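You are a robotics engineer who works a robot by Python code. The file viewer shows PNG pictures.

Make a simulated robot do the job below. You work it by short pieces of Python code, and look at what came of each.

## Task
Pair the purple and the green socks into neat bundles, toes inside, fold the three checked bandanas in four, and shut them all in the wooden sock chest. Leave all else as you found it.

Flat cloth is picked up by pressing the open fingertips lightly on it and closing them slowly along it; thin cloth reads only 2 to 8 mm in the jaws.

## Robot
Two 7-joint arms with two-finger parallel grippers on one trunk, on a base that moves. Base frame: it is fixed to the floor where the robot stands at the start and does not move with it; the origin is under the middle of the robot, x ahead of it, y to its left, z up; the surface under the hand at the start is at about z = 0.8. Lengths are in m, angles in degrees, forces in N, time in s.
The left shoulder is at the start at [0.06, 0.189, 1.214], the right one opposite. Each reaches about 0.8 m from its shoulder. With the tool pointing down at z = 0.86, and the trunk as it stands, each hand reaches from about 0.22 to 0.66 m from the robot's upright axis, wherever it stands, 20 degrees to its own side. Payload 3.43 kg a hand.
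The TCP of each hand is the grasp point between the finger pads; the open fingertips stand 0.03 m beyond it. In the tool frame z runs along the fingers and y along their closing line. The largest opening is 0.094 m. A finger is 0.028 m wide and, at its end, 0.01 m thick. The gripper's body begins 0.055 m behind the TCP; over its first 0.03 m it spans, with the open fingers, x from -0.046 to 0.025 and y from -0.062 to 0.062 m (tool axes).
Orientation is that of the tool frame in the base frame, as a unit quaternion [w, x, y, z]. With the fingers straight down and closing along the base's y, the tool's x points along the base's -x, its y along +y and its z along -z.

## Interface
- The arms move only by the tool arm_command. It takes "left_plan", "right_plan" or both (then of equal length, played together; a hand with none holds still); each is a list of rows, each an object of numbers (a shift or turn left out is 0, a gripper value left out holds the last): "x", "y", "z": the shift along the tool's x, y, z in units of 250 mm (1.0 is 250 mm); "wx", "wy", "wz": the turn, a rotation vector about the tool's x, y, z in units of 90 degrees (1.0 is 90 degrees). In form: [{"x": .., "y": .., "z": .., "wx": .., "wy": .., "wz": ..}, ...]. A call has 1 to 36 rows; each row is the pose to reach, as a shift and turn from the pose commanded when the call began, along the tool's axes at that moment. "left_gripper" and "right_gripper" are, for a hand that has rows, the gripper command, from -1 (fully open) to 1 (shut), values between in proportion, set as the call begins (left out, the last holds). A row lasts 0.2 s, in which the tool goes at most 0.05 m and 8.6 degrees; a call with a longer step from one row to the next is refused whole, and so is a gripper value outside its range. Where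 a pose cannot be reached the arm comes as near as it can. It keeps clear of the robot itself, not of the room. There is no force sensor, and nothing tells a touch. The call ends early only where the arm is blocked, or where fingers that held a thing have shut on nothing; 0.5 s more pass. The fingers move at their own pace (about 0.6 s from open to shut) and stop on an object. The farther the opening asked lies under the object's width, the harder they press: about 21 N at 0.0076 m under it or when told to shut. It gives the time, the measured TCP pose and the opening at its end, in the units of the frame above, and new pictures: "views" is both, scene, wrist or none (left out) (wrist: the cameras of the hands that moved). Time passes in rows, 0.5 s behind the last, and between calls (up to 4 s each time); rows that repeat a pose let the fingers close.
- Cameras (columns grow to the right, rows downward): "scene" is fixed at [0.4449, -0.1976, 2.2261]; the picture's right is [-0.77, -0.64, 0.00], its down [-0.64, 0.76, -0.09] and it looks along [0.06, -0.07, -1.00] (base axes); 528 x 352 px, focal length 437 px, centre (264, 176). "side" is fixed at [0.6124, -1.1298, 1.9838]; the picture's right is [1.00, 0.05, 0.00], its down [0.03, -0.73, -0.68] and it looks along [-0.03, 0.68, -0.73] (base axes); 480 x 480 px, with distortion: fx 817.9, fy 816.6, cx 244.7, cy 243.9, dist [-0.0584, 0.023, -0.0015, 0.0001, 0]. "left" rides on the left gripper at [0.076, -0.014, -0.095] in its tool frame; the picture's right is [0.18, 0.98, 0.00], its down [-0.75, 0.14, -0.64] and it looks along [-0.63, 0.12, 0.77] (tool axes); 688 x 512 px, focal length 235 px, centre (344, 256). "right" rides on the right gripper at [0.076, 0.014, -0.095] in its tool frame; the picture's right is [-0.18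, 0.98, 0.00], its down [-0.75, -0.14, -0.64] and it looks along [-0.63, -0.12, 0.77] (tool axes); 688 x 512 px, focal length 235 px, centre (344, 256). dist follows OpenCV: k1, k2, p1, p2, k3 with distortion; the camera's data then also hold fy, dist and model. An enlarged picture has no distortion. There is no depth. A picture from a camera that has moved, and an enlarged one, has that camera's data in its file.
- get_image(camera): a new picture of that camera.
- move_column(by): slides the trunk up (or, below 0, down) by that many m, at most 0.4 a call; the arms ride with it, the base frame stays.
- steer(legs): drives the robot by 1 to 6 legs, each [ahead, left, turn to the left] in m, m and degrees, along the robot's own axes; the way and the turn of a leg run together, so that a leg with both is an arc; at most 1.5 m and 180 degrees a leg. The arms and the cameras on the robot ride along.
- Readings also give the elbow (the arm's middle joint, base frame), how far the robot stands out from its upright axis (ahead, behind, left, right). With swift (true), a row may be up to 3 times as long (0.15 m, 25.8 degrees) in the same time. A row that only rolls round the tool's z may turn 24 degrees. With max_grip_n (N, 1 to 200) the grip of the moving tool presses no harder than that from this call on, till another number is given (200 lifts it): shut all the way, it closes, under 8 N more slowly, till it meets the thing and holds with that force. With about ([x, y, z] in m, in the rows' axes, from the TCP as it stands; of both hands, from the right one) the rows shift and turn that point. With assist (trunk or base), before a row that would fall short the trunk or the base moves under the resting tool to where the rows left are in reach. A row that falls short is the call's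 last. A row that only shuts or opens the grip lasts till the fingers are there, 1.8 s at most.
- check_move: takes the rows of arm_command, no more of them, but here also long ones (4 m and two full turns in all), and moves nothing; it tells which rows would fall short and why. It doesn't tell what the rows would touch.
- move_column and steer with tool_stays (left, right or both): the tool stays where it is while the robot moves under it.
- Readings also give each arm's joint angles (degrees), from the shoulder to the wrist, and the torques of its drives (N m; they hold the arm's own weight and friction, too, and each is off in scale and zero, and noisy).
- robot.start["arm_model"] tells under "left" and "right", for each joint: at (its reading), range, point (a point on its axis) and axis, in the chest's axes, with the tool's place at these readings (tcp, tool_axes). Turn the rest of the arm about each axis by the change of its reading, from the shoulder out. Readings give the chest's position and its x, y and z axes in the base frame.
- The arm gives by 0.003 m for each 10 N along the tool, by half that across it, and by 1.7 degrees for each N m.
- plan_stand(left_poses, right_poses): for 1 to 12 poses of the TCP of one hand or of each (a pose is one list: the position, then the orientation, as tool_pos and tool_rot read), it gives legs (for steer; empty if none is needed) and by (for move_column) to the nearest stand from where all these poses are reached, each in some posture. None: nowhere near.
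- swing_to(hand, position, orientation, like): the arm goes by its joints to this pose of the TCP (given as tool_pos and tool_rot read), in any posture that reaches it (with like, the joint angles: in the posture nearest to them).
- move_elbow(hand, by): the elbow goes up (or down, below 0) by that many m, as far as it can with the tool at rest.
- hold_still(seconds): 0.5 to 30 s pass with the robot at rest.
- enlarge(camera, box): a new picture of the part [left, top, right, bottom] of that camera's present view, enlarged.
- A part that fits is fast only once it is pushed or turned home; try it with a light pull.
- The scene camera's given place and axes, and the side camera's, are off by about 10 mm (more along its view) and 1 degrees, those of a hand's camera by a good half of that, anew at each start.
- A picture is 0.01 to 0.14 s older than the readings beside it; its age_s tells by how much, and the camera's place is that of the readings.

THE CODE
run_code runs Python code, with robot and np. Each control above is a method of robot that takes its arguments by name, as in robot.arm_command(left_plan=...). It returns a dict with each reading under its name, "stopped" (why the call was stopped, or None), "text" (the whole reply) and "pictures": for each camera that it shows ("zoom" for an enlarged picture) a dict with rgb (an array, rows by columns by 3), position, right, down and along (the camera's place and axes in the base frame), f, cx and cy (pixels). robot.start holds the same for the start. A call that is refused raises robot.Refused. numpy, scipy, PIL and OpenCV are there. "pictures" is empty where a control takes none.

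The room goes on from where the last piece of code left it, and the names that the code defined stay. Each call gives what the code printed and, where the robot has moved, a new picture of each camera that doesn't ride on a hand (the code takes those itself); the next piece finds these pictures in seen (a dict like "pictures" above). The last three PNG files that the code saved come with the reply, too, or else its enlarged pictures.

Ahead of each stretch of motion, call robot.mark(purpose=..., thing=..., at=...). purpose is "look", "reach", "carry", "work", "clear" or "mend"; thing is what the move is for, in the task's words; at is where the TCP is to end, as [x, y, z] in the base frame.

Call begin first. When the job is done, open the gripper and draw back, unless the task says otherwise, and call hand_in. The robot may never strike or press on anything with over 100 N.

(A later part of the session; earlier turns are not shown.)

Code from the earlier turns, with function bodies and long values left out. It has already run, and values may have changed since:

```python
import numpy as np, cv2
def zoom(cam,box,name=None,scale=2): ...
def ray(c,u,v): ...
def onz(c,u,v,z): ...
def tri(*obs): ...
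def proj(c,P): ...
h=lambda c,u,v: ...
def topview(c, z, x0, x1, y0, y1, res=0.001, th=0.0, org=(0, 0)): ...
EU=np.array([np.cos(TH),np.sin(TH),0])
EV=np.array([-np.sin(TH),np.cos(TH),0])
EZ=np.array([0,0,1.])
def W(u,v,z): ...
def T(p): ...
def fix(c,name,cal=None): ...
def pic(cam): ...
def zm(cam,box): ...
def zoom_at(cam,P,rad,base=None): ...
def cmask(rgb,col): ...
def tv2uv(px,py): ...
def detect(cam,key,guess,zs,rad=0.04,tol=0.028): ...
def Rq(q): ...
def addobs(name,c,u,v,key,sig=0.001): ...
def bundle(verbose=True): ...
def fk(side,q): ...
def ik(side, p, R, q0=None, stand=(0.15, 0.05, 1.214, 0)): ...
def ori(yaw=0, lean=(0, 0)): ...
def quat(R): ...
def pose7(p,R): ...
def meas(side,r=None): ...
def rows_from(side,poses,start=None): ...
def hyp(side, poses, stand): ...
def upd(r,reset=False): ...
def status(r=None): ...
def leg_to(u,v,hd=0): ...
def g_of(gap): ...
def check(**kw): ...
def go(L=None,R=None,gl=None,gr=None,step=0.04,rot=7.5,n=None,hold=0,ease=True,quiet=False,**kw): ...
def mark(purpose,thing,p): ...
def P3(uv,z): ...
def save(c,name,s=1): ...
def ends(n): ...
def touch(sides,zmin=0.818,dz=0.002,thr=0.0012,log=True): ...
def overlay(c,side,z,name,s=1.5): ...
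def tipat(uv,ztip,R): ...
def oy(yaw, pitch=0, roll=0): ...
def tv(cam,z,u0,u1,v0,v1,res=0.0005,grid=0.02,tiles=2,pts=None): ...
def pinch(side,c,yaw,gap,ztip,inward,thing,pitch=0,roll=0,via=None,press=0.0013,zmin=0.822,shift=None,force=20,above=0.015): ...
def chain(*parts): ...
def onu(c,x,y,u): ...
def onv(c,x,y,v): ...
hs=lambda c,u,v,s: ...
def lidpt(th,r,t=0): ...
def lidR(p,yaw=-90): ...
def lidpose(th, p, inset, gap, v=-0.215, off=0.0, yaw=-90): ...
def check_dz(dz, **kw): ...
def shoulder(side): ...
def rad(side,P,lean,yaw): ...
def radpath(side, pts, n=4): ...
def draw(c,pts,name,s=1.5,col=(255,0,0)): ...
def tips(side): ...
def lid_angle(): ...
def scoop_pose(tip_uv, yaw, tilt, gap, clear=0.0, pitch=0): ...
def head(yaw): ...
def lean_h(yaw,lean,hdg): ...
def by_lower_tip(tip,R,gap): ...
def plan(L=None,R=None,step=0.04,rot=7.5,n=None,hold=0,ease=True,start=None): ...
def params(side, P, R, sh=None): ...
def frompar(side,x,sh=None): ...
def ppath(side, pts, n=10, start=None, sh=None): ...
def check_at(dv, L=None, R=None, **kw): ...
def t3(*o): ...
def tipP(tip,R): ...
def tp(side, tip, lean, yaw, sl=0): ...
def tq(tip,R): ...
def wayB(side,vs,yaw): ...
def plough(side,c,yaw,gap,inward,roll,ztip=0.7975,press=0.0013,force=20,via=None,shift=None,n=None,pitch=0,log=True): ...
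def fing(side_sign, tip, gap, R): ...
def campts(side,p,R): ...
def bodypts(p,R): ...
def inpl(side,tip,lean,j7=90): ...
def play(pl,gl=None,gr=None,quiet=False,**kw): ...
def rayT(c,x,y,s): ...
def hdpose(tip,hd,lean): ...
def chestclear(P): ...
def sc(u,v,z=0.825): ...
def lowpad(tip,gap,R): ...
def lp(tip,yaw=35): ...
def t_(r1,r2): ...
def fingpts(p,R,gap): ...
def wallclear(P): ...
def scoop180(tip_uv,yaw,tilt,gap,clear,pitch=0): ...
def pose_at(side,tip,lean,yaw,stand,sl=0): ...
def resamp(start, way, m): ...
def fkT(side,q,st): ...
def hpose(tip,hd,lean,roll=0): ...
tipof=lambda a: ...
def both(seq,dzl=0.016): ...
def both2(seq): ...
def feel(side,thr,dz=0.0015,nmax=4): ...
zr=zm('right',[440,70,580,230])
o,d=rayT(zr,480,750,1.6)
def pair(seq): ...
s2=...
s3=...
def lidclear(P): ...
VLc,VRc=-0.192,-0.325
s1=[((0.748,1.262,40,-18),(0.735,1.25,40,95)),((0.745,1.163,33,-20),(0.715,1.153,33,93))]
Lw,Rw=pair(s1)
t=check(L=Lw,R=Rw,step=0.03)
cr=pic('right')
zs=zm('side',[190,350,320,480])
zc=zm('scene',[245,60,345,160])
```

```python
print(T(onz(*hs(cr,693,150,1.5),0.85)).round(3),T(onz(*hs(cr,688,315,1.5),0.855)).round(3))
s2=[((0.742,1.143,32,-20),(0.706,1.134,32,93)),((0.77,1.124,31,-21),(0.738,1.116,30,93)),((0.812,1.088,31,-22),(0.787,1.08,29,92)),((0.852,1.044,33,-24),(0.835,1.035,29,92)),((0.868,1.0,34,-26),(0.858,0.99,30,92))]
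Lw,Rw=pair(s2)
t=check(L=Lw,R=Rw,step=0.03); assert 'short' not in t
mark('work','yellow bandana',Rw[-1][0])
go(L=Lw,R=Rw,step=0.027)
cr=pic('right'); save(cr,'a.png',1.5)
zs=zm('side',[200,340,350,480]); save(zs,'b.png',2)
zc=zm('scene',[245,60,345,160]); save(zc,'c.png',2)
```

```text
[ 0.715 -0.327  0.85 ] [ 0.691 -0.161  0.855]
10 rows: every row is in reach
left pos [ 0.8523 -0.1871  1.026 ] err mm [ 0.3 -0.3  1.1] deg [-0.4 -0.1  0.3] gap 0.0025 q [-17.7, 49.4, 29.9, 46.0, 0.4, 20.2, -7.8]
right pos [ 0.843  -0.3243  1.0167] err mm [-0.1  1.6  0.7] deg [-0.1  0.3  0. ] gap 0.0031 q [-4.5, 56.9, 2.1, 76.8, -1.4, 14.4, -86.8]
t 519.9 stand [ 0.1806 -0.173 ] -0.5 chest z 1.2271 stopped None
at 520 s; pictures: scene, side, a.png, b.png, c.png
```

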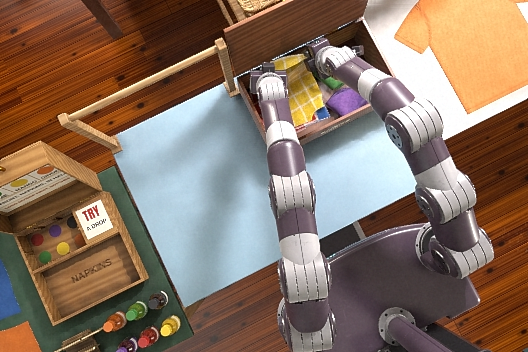

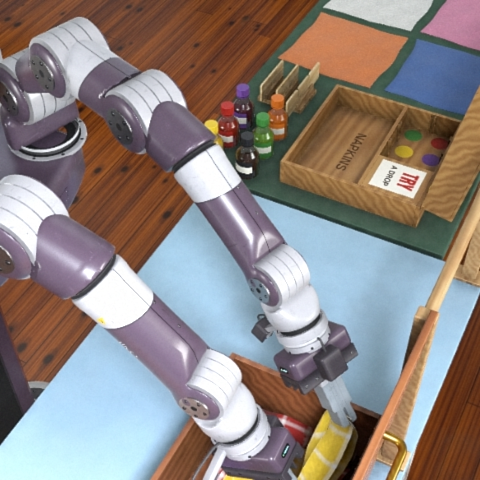

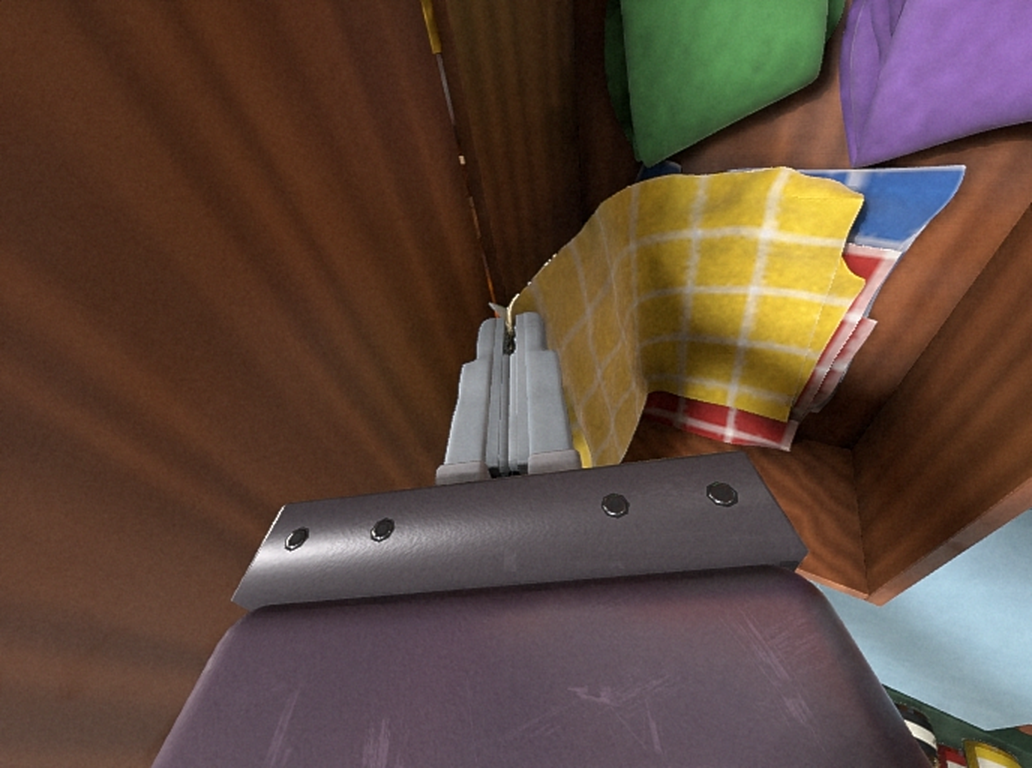

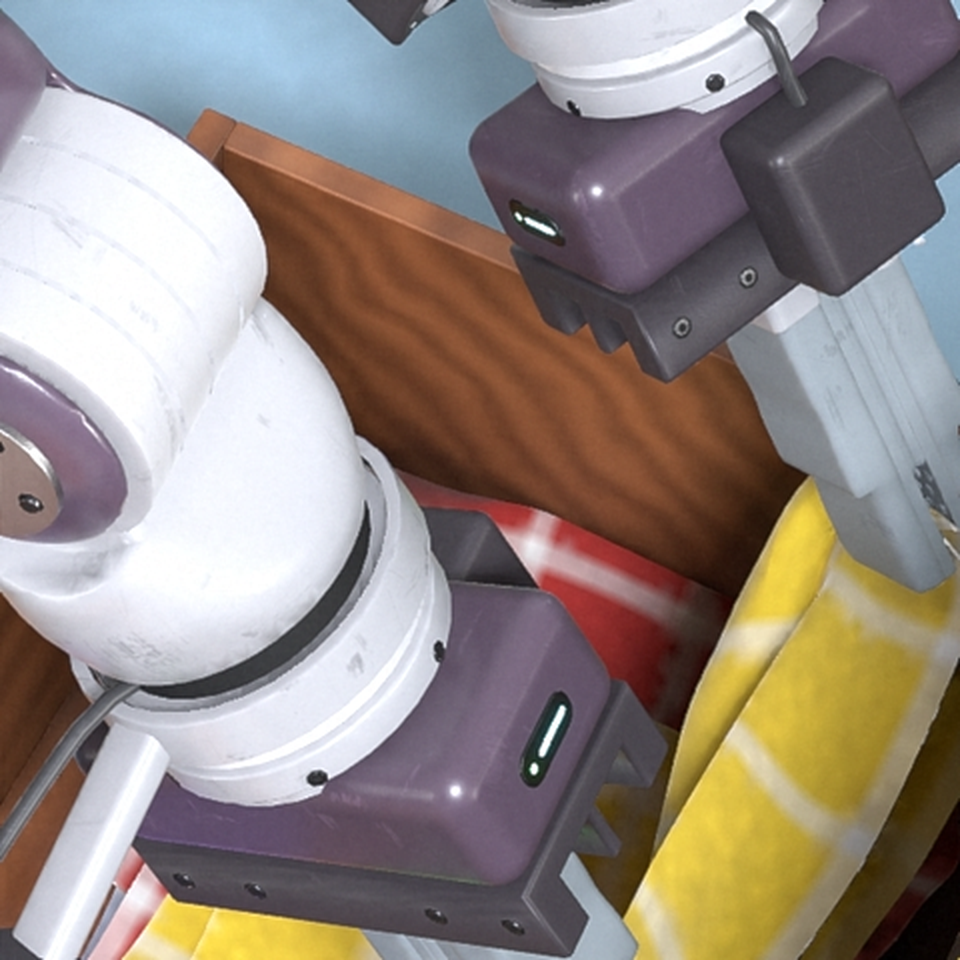

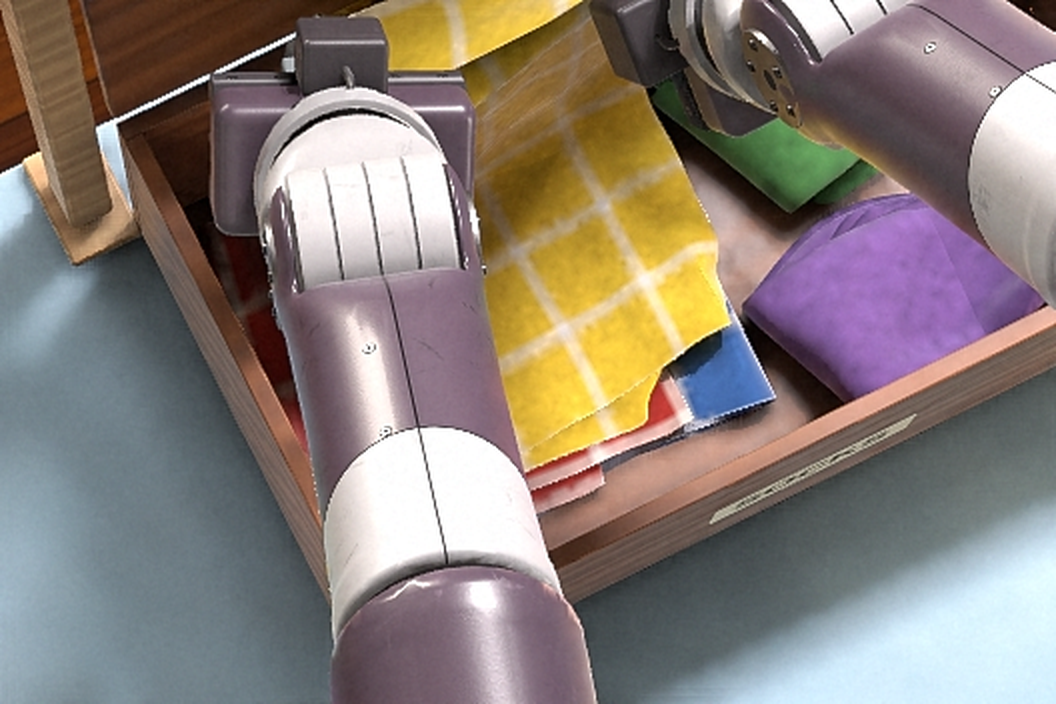

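```python
im=tv('right',0.832,0.66,0.90,-0.38,-0.12,res=0.0003,grid=0.02,tiles=1); save(im,'a.png',1.1)
zr=zm('right',[510,100,610,200]); save(zr,'b.png',1.5)
im=tv('scene',0.832,0.66,0.84,-0.38,-0.20,res=0.00025,grid=0.02,tiles=1); save(im,'c.png',1.1)
```

```text
at 520 s; pictures: a.png, b.png, c.png
```

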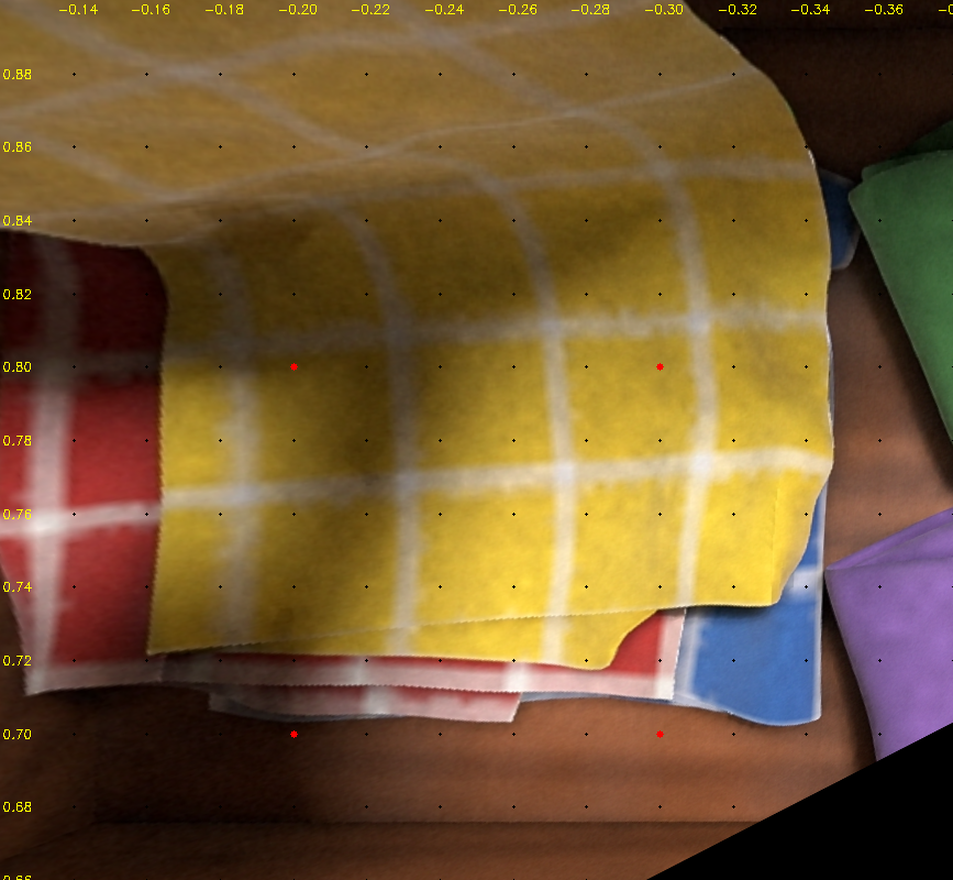

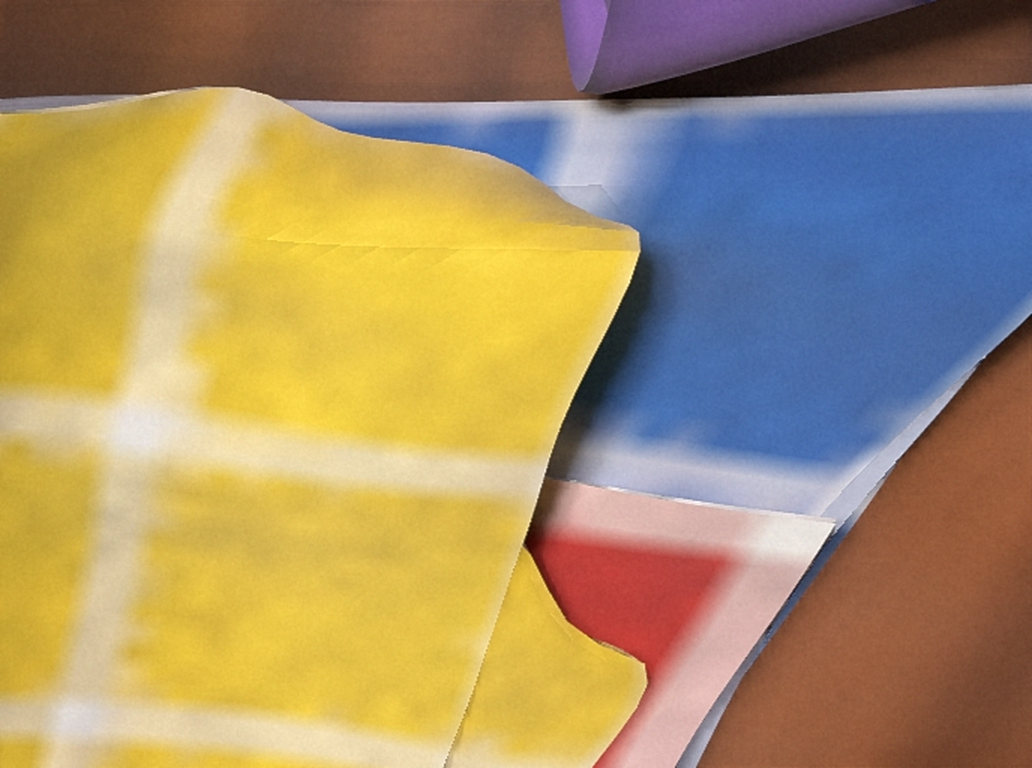

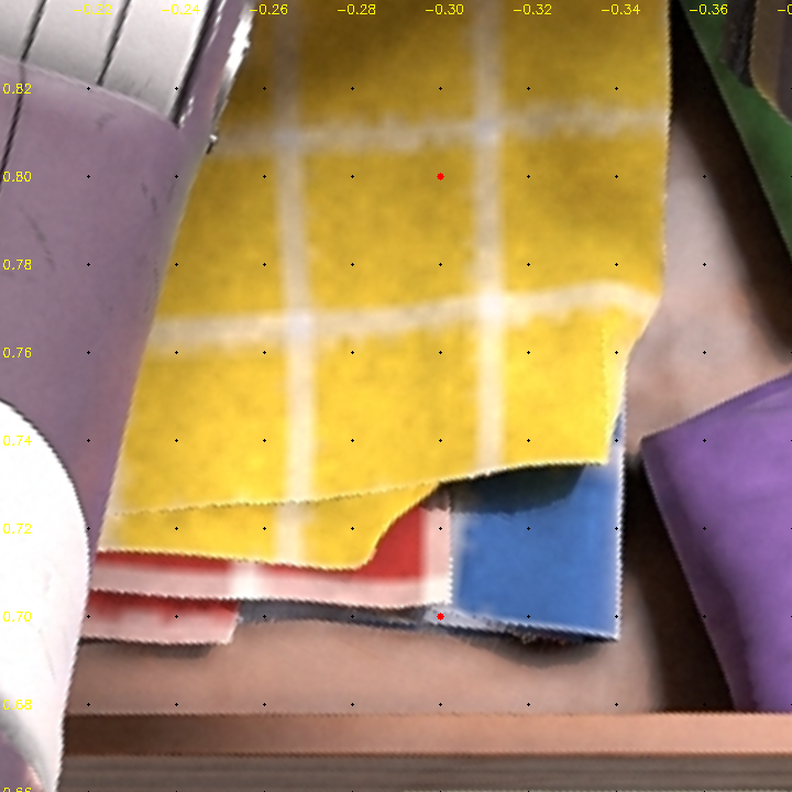

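```python
def pair3(seq):
    Lw=ppath('left',[tp('left',(u+du,v+0.133,z+0.01),ll,-22) for u,v,z,du,ll,lr in seq])
    Rw=ppath('right',[tp('right',(u,v,z),lr,90) for u,v,z,du,ll,lr in seq])
    return Lw,Rw
Lw,Rw=pair3([(0.81,-0.325,1.068,0.02,33,30),(0.75,-0.33,1.13,0.03,33,32),(0.712,-0.365,1.172,0.032,34,33),(0.698,-0.408,1.168,0.034,34,33)])
t=check(L=Lw,R=Rw,step=0.03); assert 'short' not in t
mark('mend','yellow bandana',Rw[-1][0])
go(L=Lw,R=Rw,step=0.028,hold=1)
cr=pic('right'); save(cr,'a.png',1.5)
zr=zm('right',[400,50,520,170]); save(zr,'b.png',1.5)
zc=zm('scene',[275,50,375,150]); save(zc,'c.png',2)
```

```text
12 rows: every row is in reach
left pos [ 0.7174 -0.2669  1.2032] err mm [-0.1 -0.4  0.3] deg [-0.5 -0.1 -0.1] gap 0.0023 q [-29.9, 13.6, 33.4, 69.9, 0.9, 28.8, 7.6]
right pos [ 0.6818 -0.4042  1.1935] err mm [0.  2.3 0.3] deg [ 0.1 -0.1  0.2] gap 0.0032 q [4.5, 11.2, 5.2, 116.6, -0.2, 13.9, -95.1]
t 523.1 stand [ 0.1806 -0.173 ] -0.5 chest z 1.227 stopped None
at 525 s; pictures: scene, side, a.png, b.png, c.png
```

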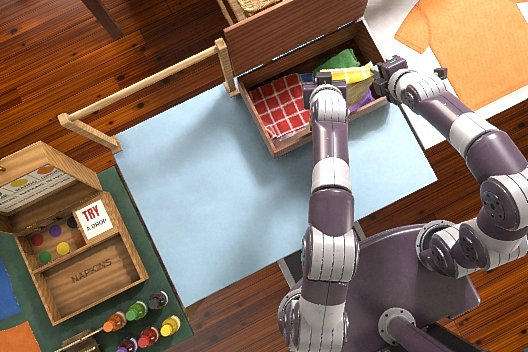

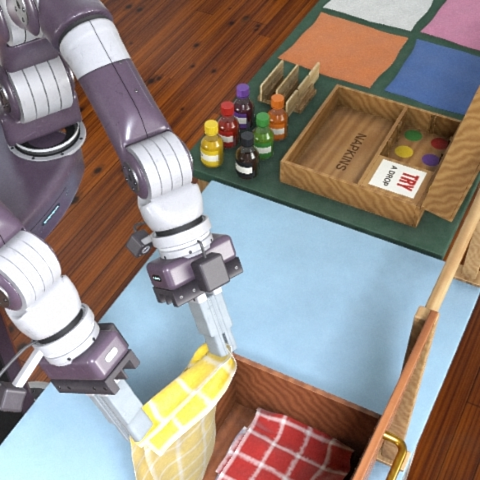

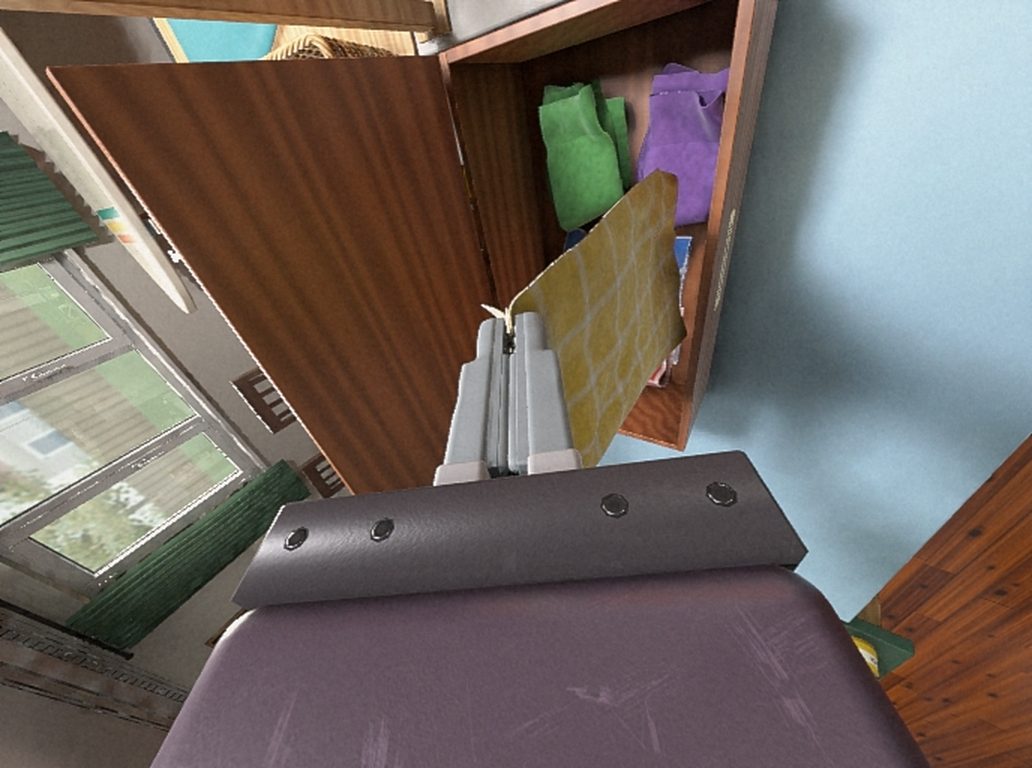

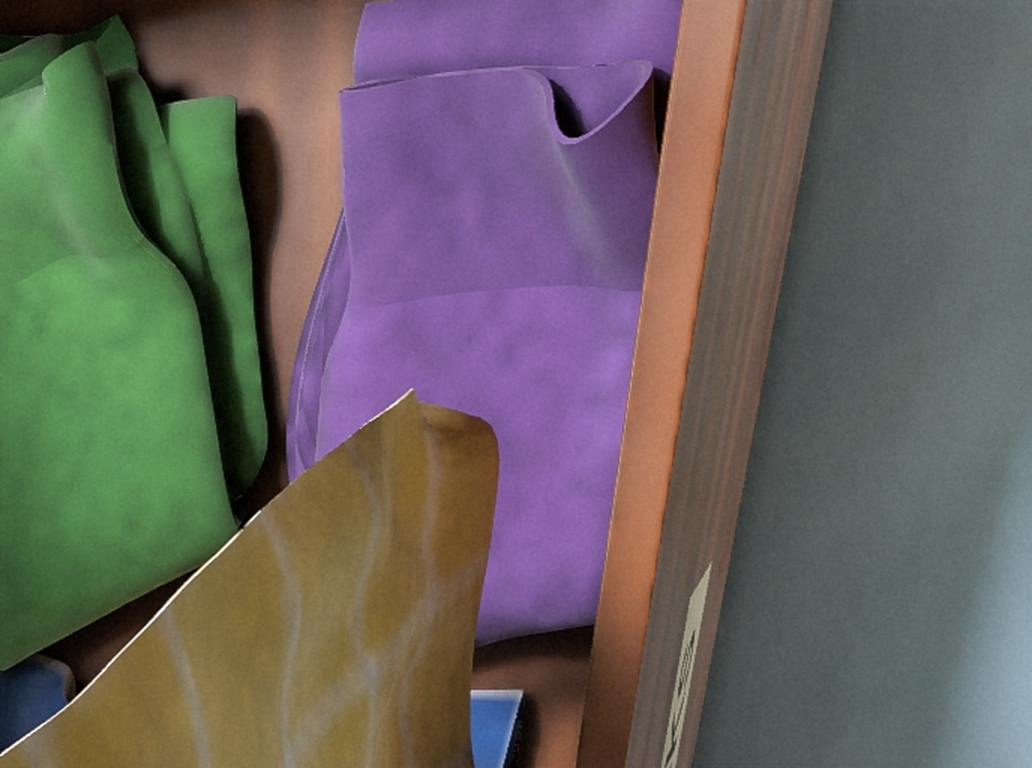

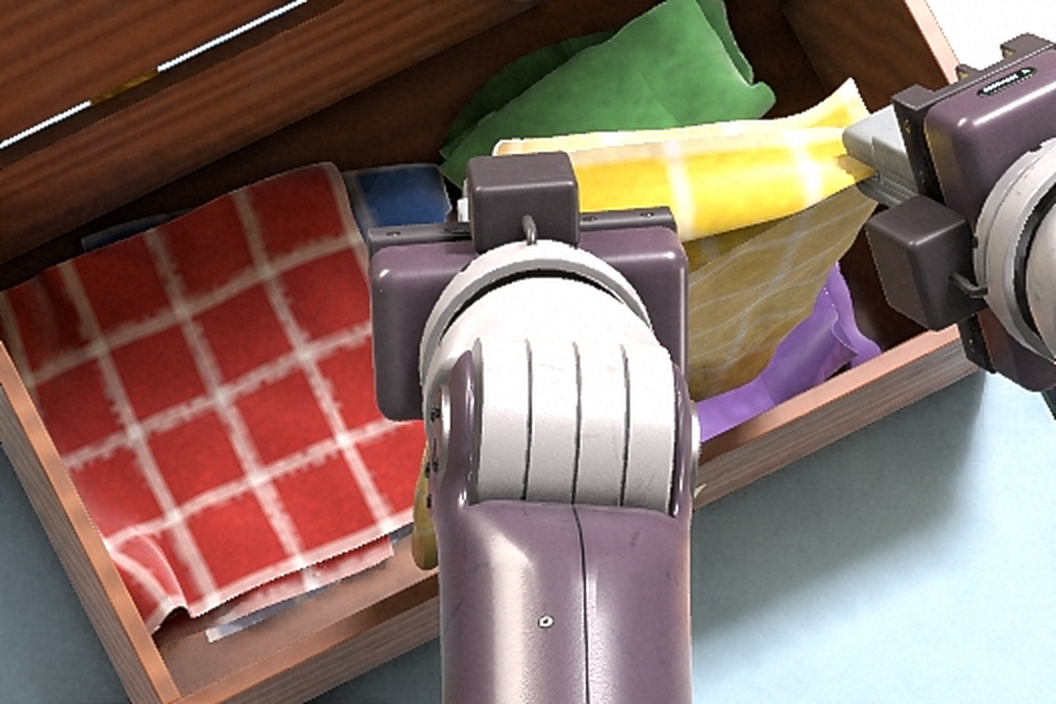

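```python
Lw,Rw=pair3([(0.706,-0.408,1.136,0.033,33,33),(0.738,-0.402,1.102,0.03,32,31),(0.795,-0.348,1.094,0.024,32,29),(0.848,-0.325,1.055,0.014,34,29),(0.861,-0.324,0.997,0.009,34,30)])
t=check(L=Lw,R=Rw,step=0.03); assert 'short' not in t
mark('work','yellow bandana',Rw[-1][0])
go(L=Lw,R=Rw,step=0.025)
cr=pic('right'); save(cr,'a.png',1.3)
zr=zm('right',[490,90,610,210]); save(zr,'b.png',1.5)
im=tv('scene',0.832,0.66,0.88,-0.46,-0.20,res=0.0003,grid=0.02,tiles=1); save(im,'c.png',1.1)
```

```text
12 rows: every row is in reach
left pos [ 0.8549 -0.1855  1.0329] err mm [0.8 0.3 1. ] deg [-0.5 -0.1 -0.2] gap 0.0023 q [-17.4, 49.5, 28.5, 46.7, 1.5, 20.9, -5.5]
right pos [ 0.8463 -0.3235  1.0238] err mm [0.3 1.5 0.8] deg [ 0.   0.1 -0. ] gap 0.0031 q [-4.5, 55.3, 4.6, 74.4, -0.6, 15.8, -85.4]
t 527.7 stand [ 0.1806 -0.173 ] -0.5 chest z 1.2272 stopped None
at 528 s; pictures: scene, side, a.png, b.png, c.png
```

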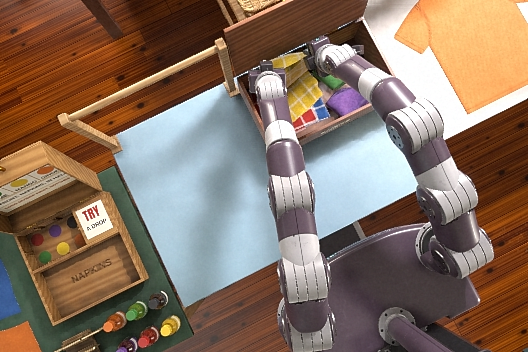

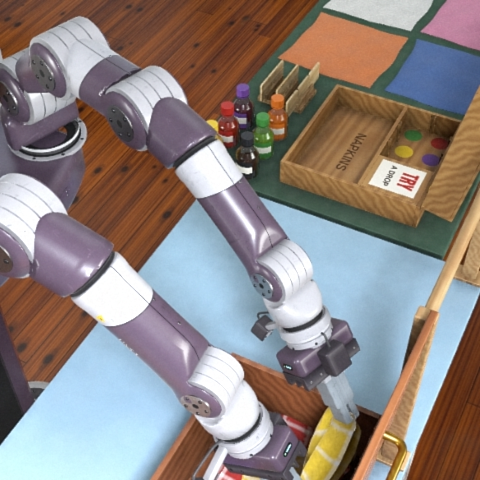

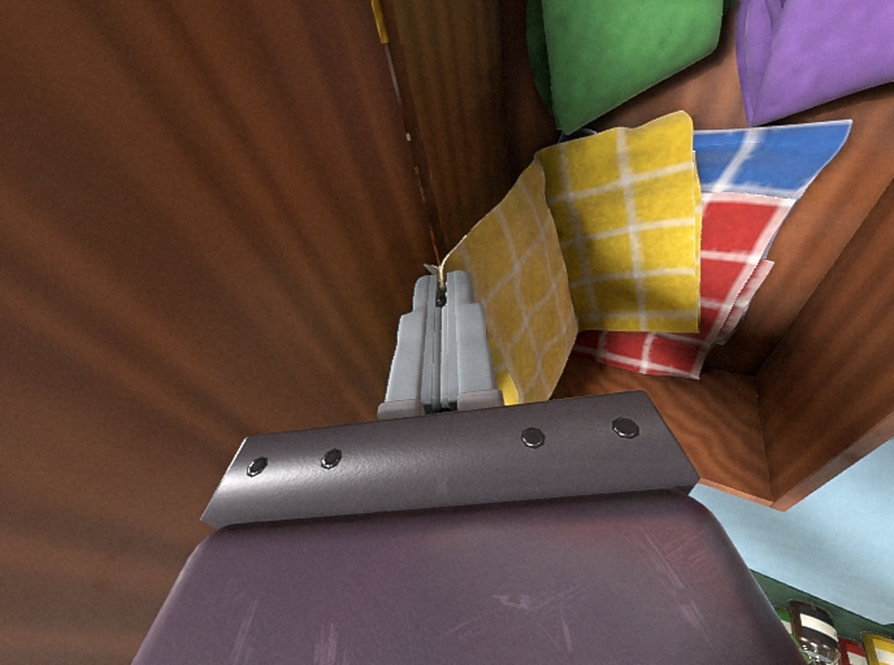

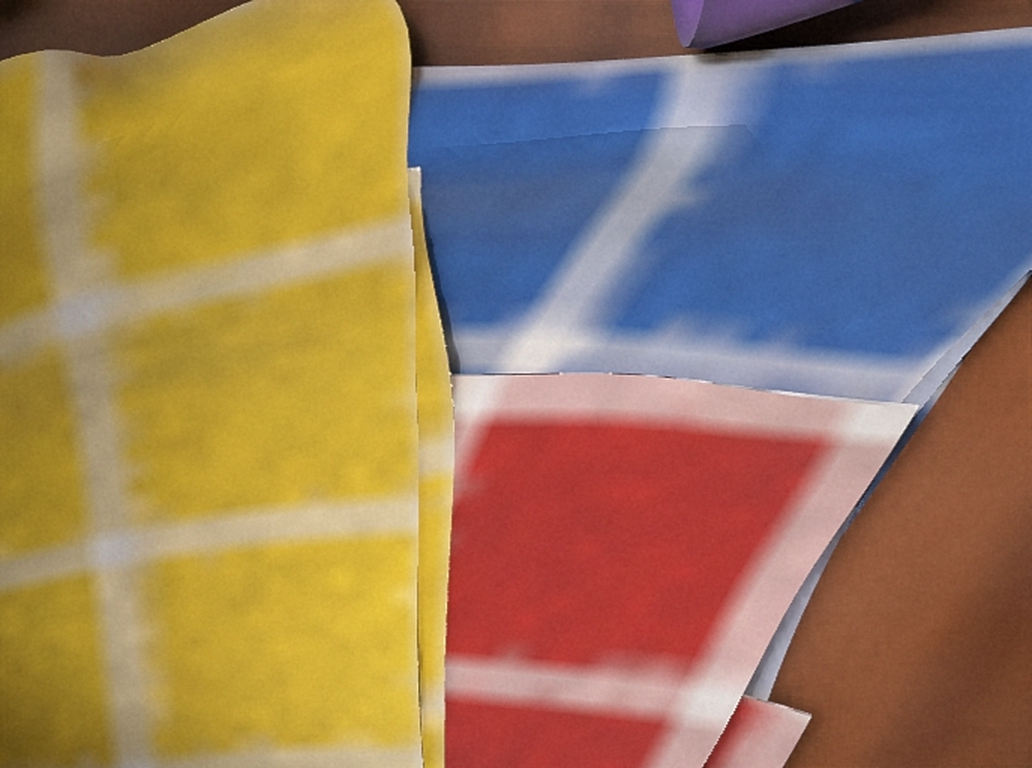

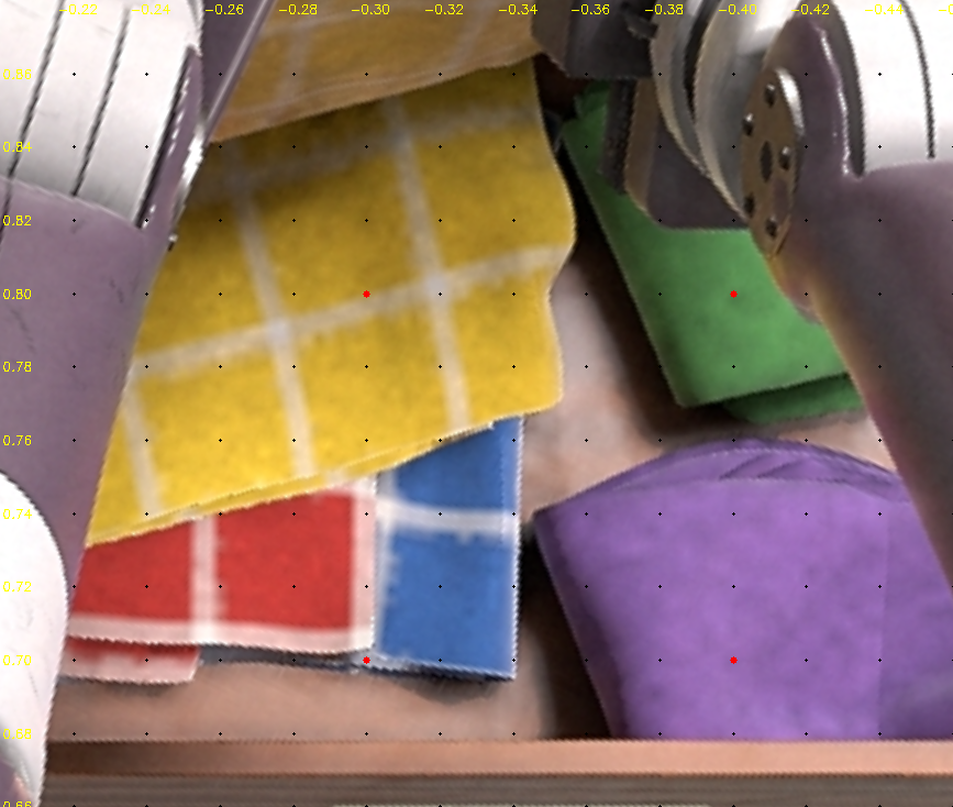

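```python
Lw,Rw=pair3([(0.825,-0.325,1.075,0.012,33,30),(0.775,-0.335,1.135,0.02,33,32),(0.72,-0.38,1.175,0.032,34,33),(0.69,-0.423,1.165,0.038,34,33),
 (0.696,-0.423,1.134,0.037,33,33),(0.724,-0.413,1.10,0.034,32,31),(0.756,-0.338,1.09,0.03,32,30),(0.778,-0.303,1.074,0.028,32,29),(0.83,-0.324,1.035,0.024,33,29),(0.856,-0.33,0.99,0.012,34,30)])
t=check(L=Lw,R=Rw,step=0.027); assert 'short' not in t
mark('mend','yellow bandana',Rw[-1][0])
go(L=Lw,R=Rw,step=0.025)
im=tv('right',0.832,0.66,0.90,-0.40,-0.12,res=0.0003,grid=0.02,tiles=1); save(im,'a.png',1.1)
zr=zm('right',[500,80,630,210]); save(zr,'b.png',1.5)
im=tv('scene',0.832,0.66,0.88,-0.46,-0.20,res=0.0003,grid=0.02,tiles=1); save(im,'c.png',1.1)
```

```text
27 rows: every row is in reach
left pos [ 0.8529 -0.1918  1.0252] err mm [ 0.8 -0.1  0.3] deg [-0.4 -0.  -0.2] gap 0.0023 q [-18.0, 49.7, 30.7, 44.2, 1.3, 21.0, -4.8]
right pos [ 0.8407 -0.3297  1.0159] err mm [-0.4  1.2 -0.1] deg [-0.2  0.3  0. ] gap 0.0031 q [-3.9, 56.0, 3.3, 77.0, -0.9, 13.9, -85.8]
t 534.2 stand [ 0.1806 -0.173 ] -0.5 chest z 1.227 stopped None
at 534 s; pictures: scene, side, a.png, b.png, c.png
```

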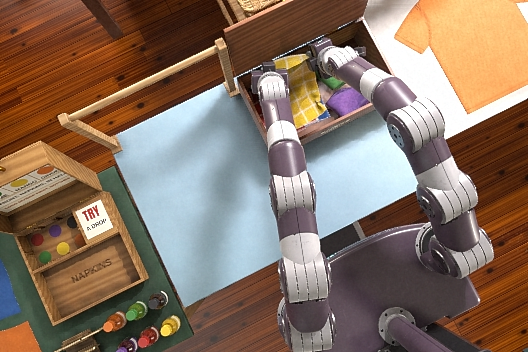

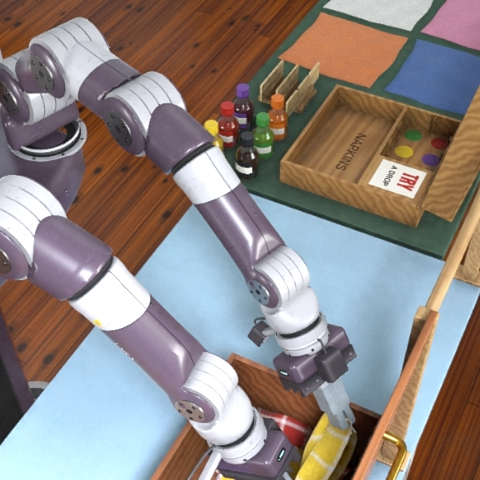

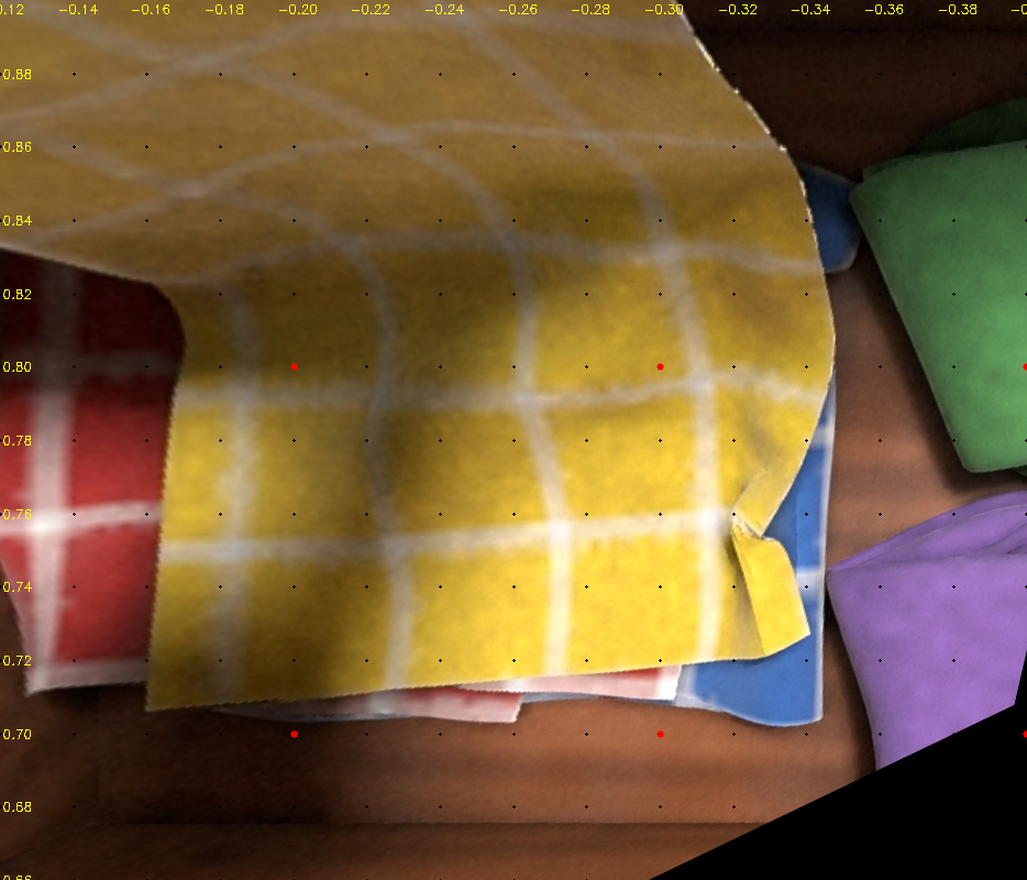

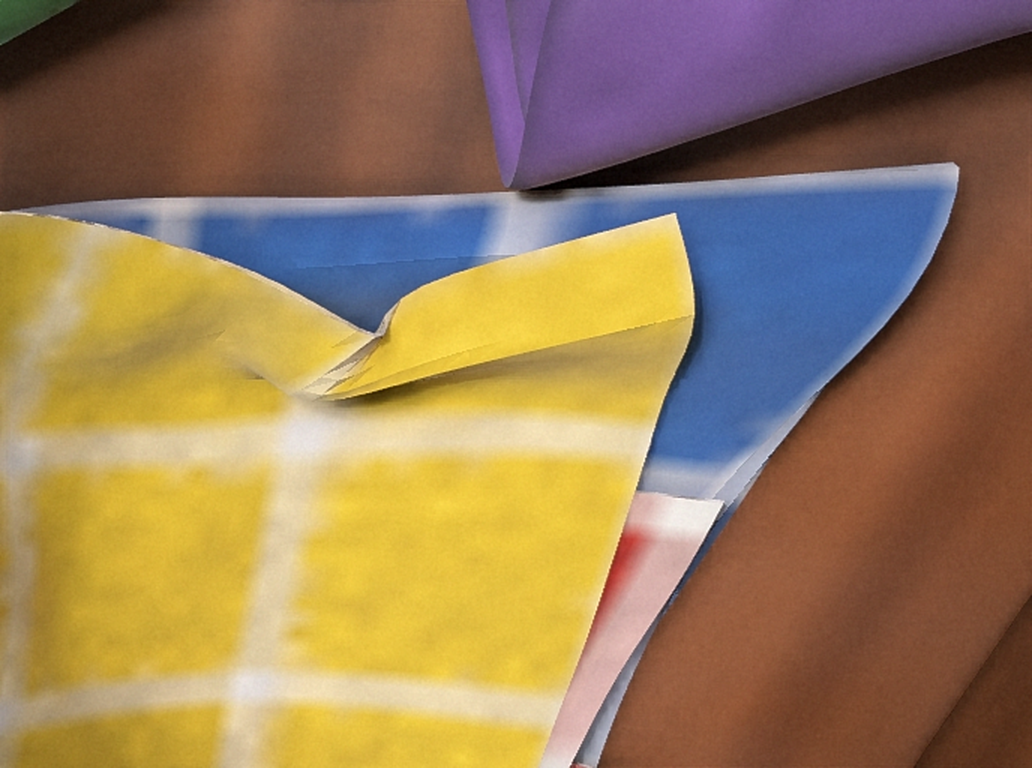

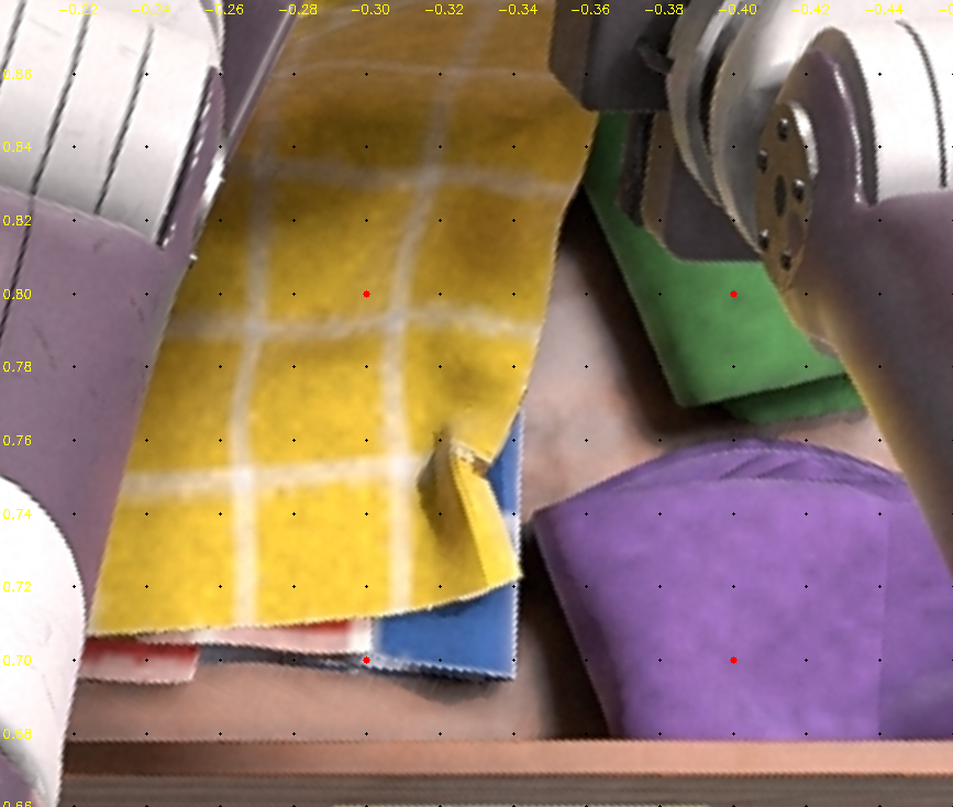

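```python
cr=pic('right');cs=pic('scene')
zr=zm('right',[410,95,600,270]); zc=zm('scene',[285,78,335,128])
save(zr,'a.png',1.7); save(zc,'b.png',2.2)
from scipy.ndimage import gaussian_filter
def rect(c,z,U,V):
    uu,vv=np.meshgrid(U,V,indexing='ij');P=uu[...,None]*EU+vv[...,None]*EV+z*EZ
    q=proj(c,P).astype(np.float32);return cv2.remap(c['rgb'],q[...,0].copy(),q[...,1].copy(),cv2.INTER_LINEAR)
print(zr['rgb'].shape)
```

```text
(512, 688, 3)
at 534 s; pictures: a.png, b.png
```

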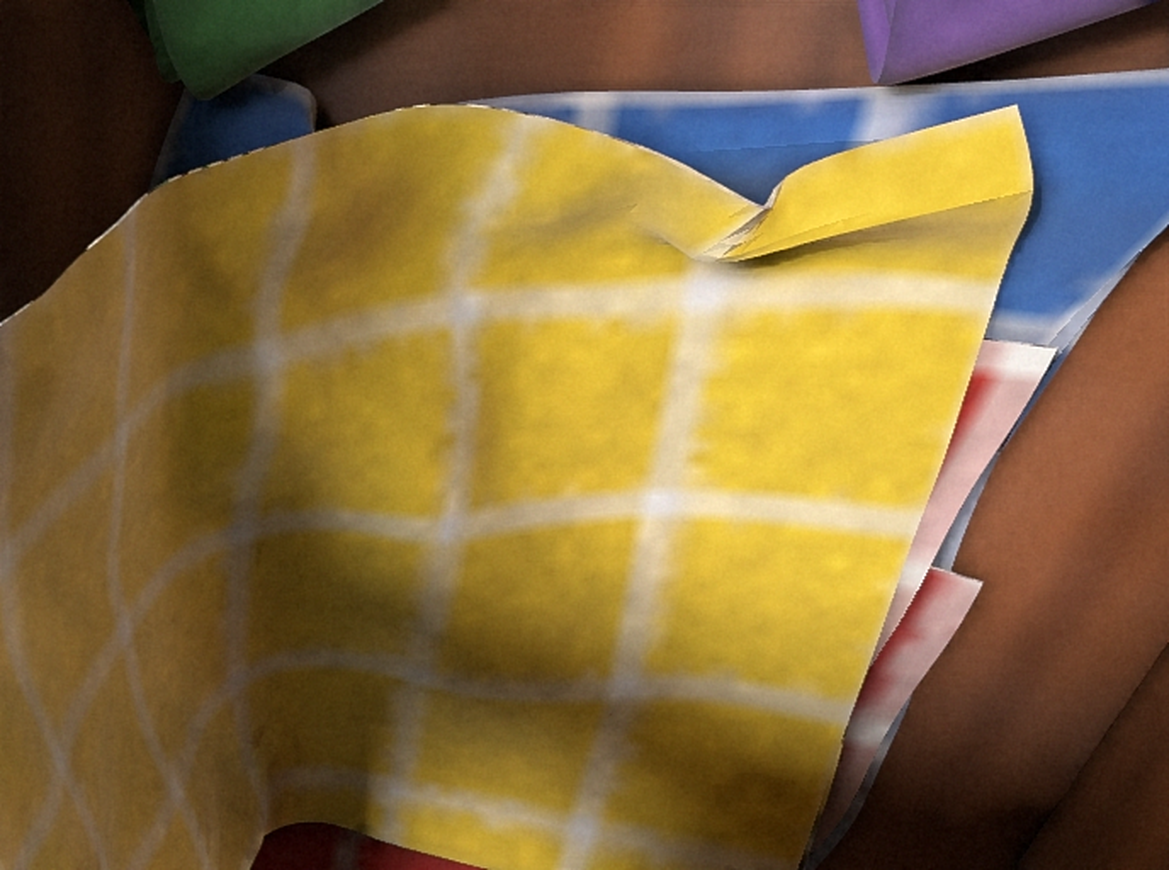

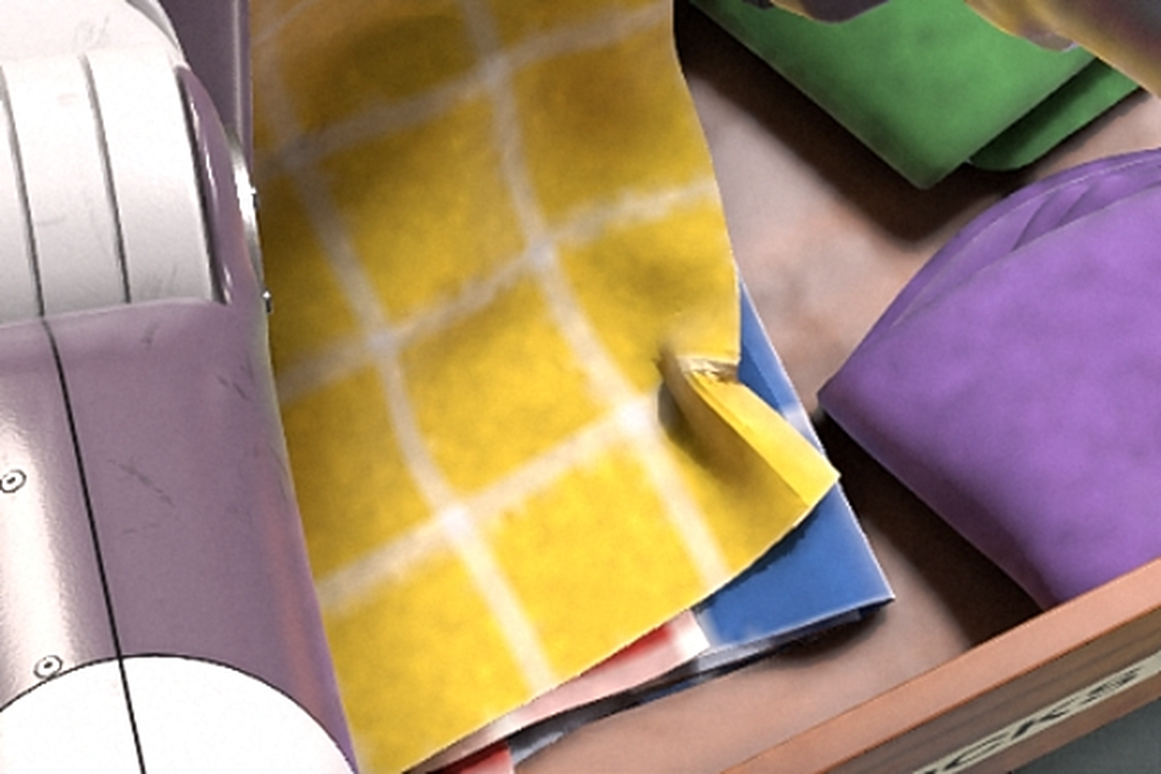

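```python
status()
zr=zm('right',[344-120,60,688,400]);save(zr,'a.png',1.5)
zc=zm('scene',[255,40,375,160]);save(zc,'b.png',2)
zs=zm('side',[200,100,480,380]);save(zs,'c.png',1.6)
```

```text
left pos [ 0.8529 -0.1918  1.0252] err mm [ 0.8 -0.1  0.3] deg [-0.4 -0.  -0.2] gap 0.0023 q [-18.0, 49.7, 30.7, 44.2, 1.3, 21.0, -4.8]
right pos [ 0.8407 -0.3297  1.0159] err mm [-0.4  1.2 -0.1] deg [-0.2  0.3  0. ] gap 0.0031 q [-3.9, 56.0, 3.3, 77.0, -0.9, 13.9, -85.8]
t 534.2 stand [ 0.1806 -0.173 ] -0.5 chest z 1.227 stopped None
at 534 s; pictures: a.png, b.png, c.png
```

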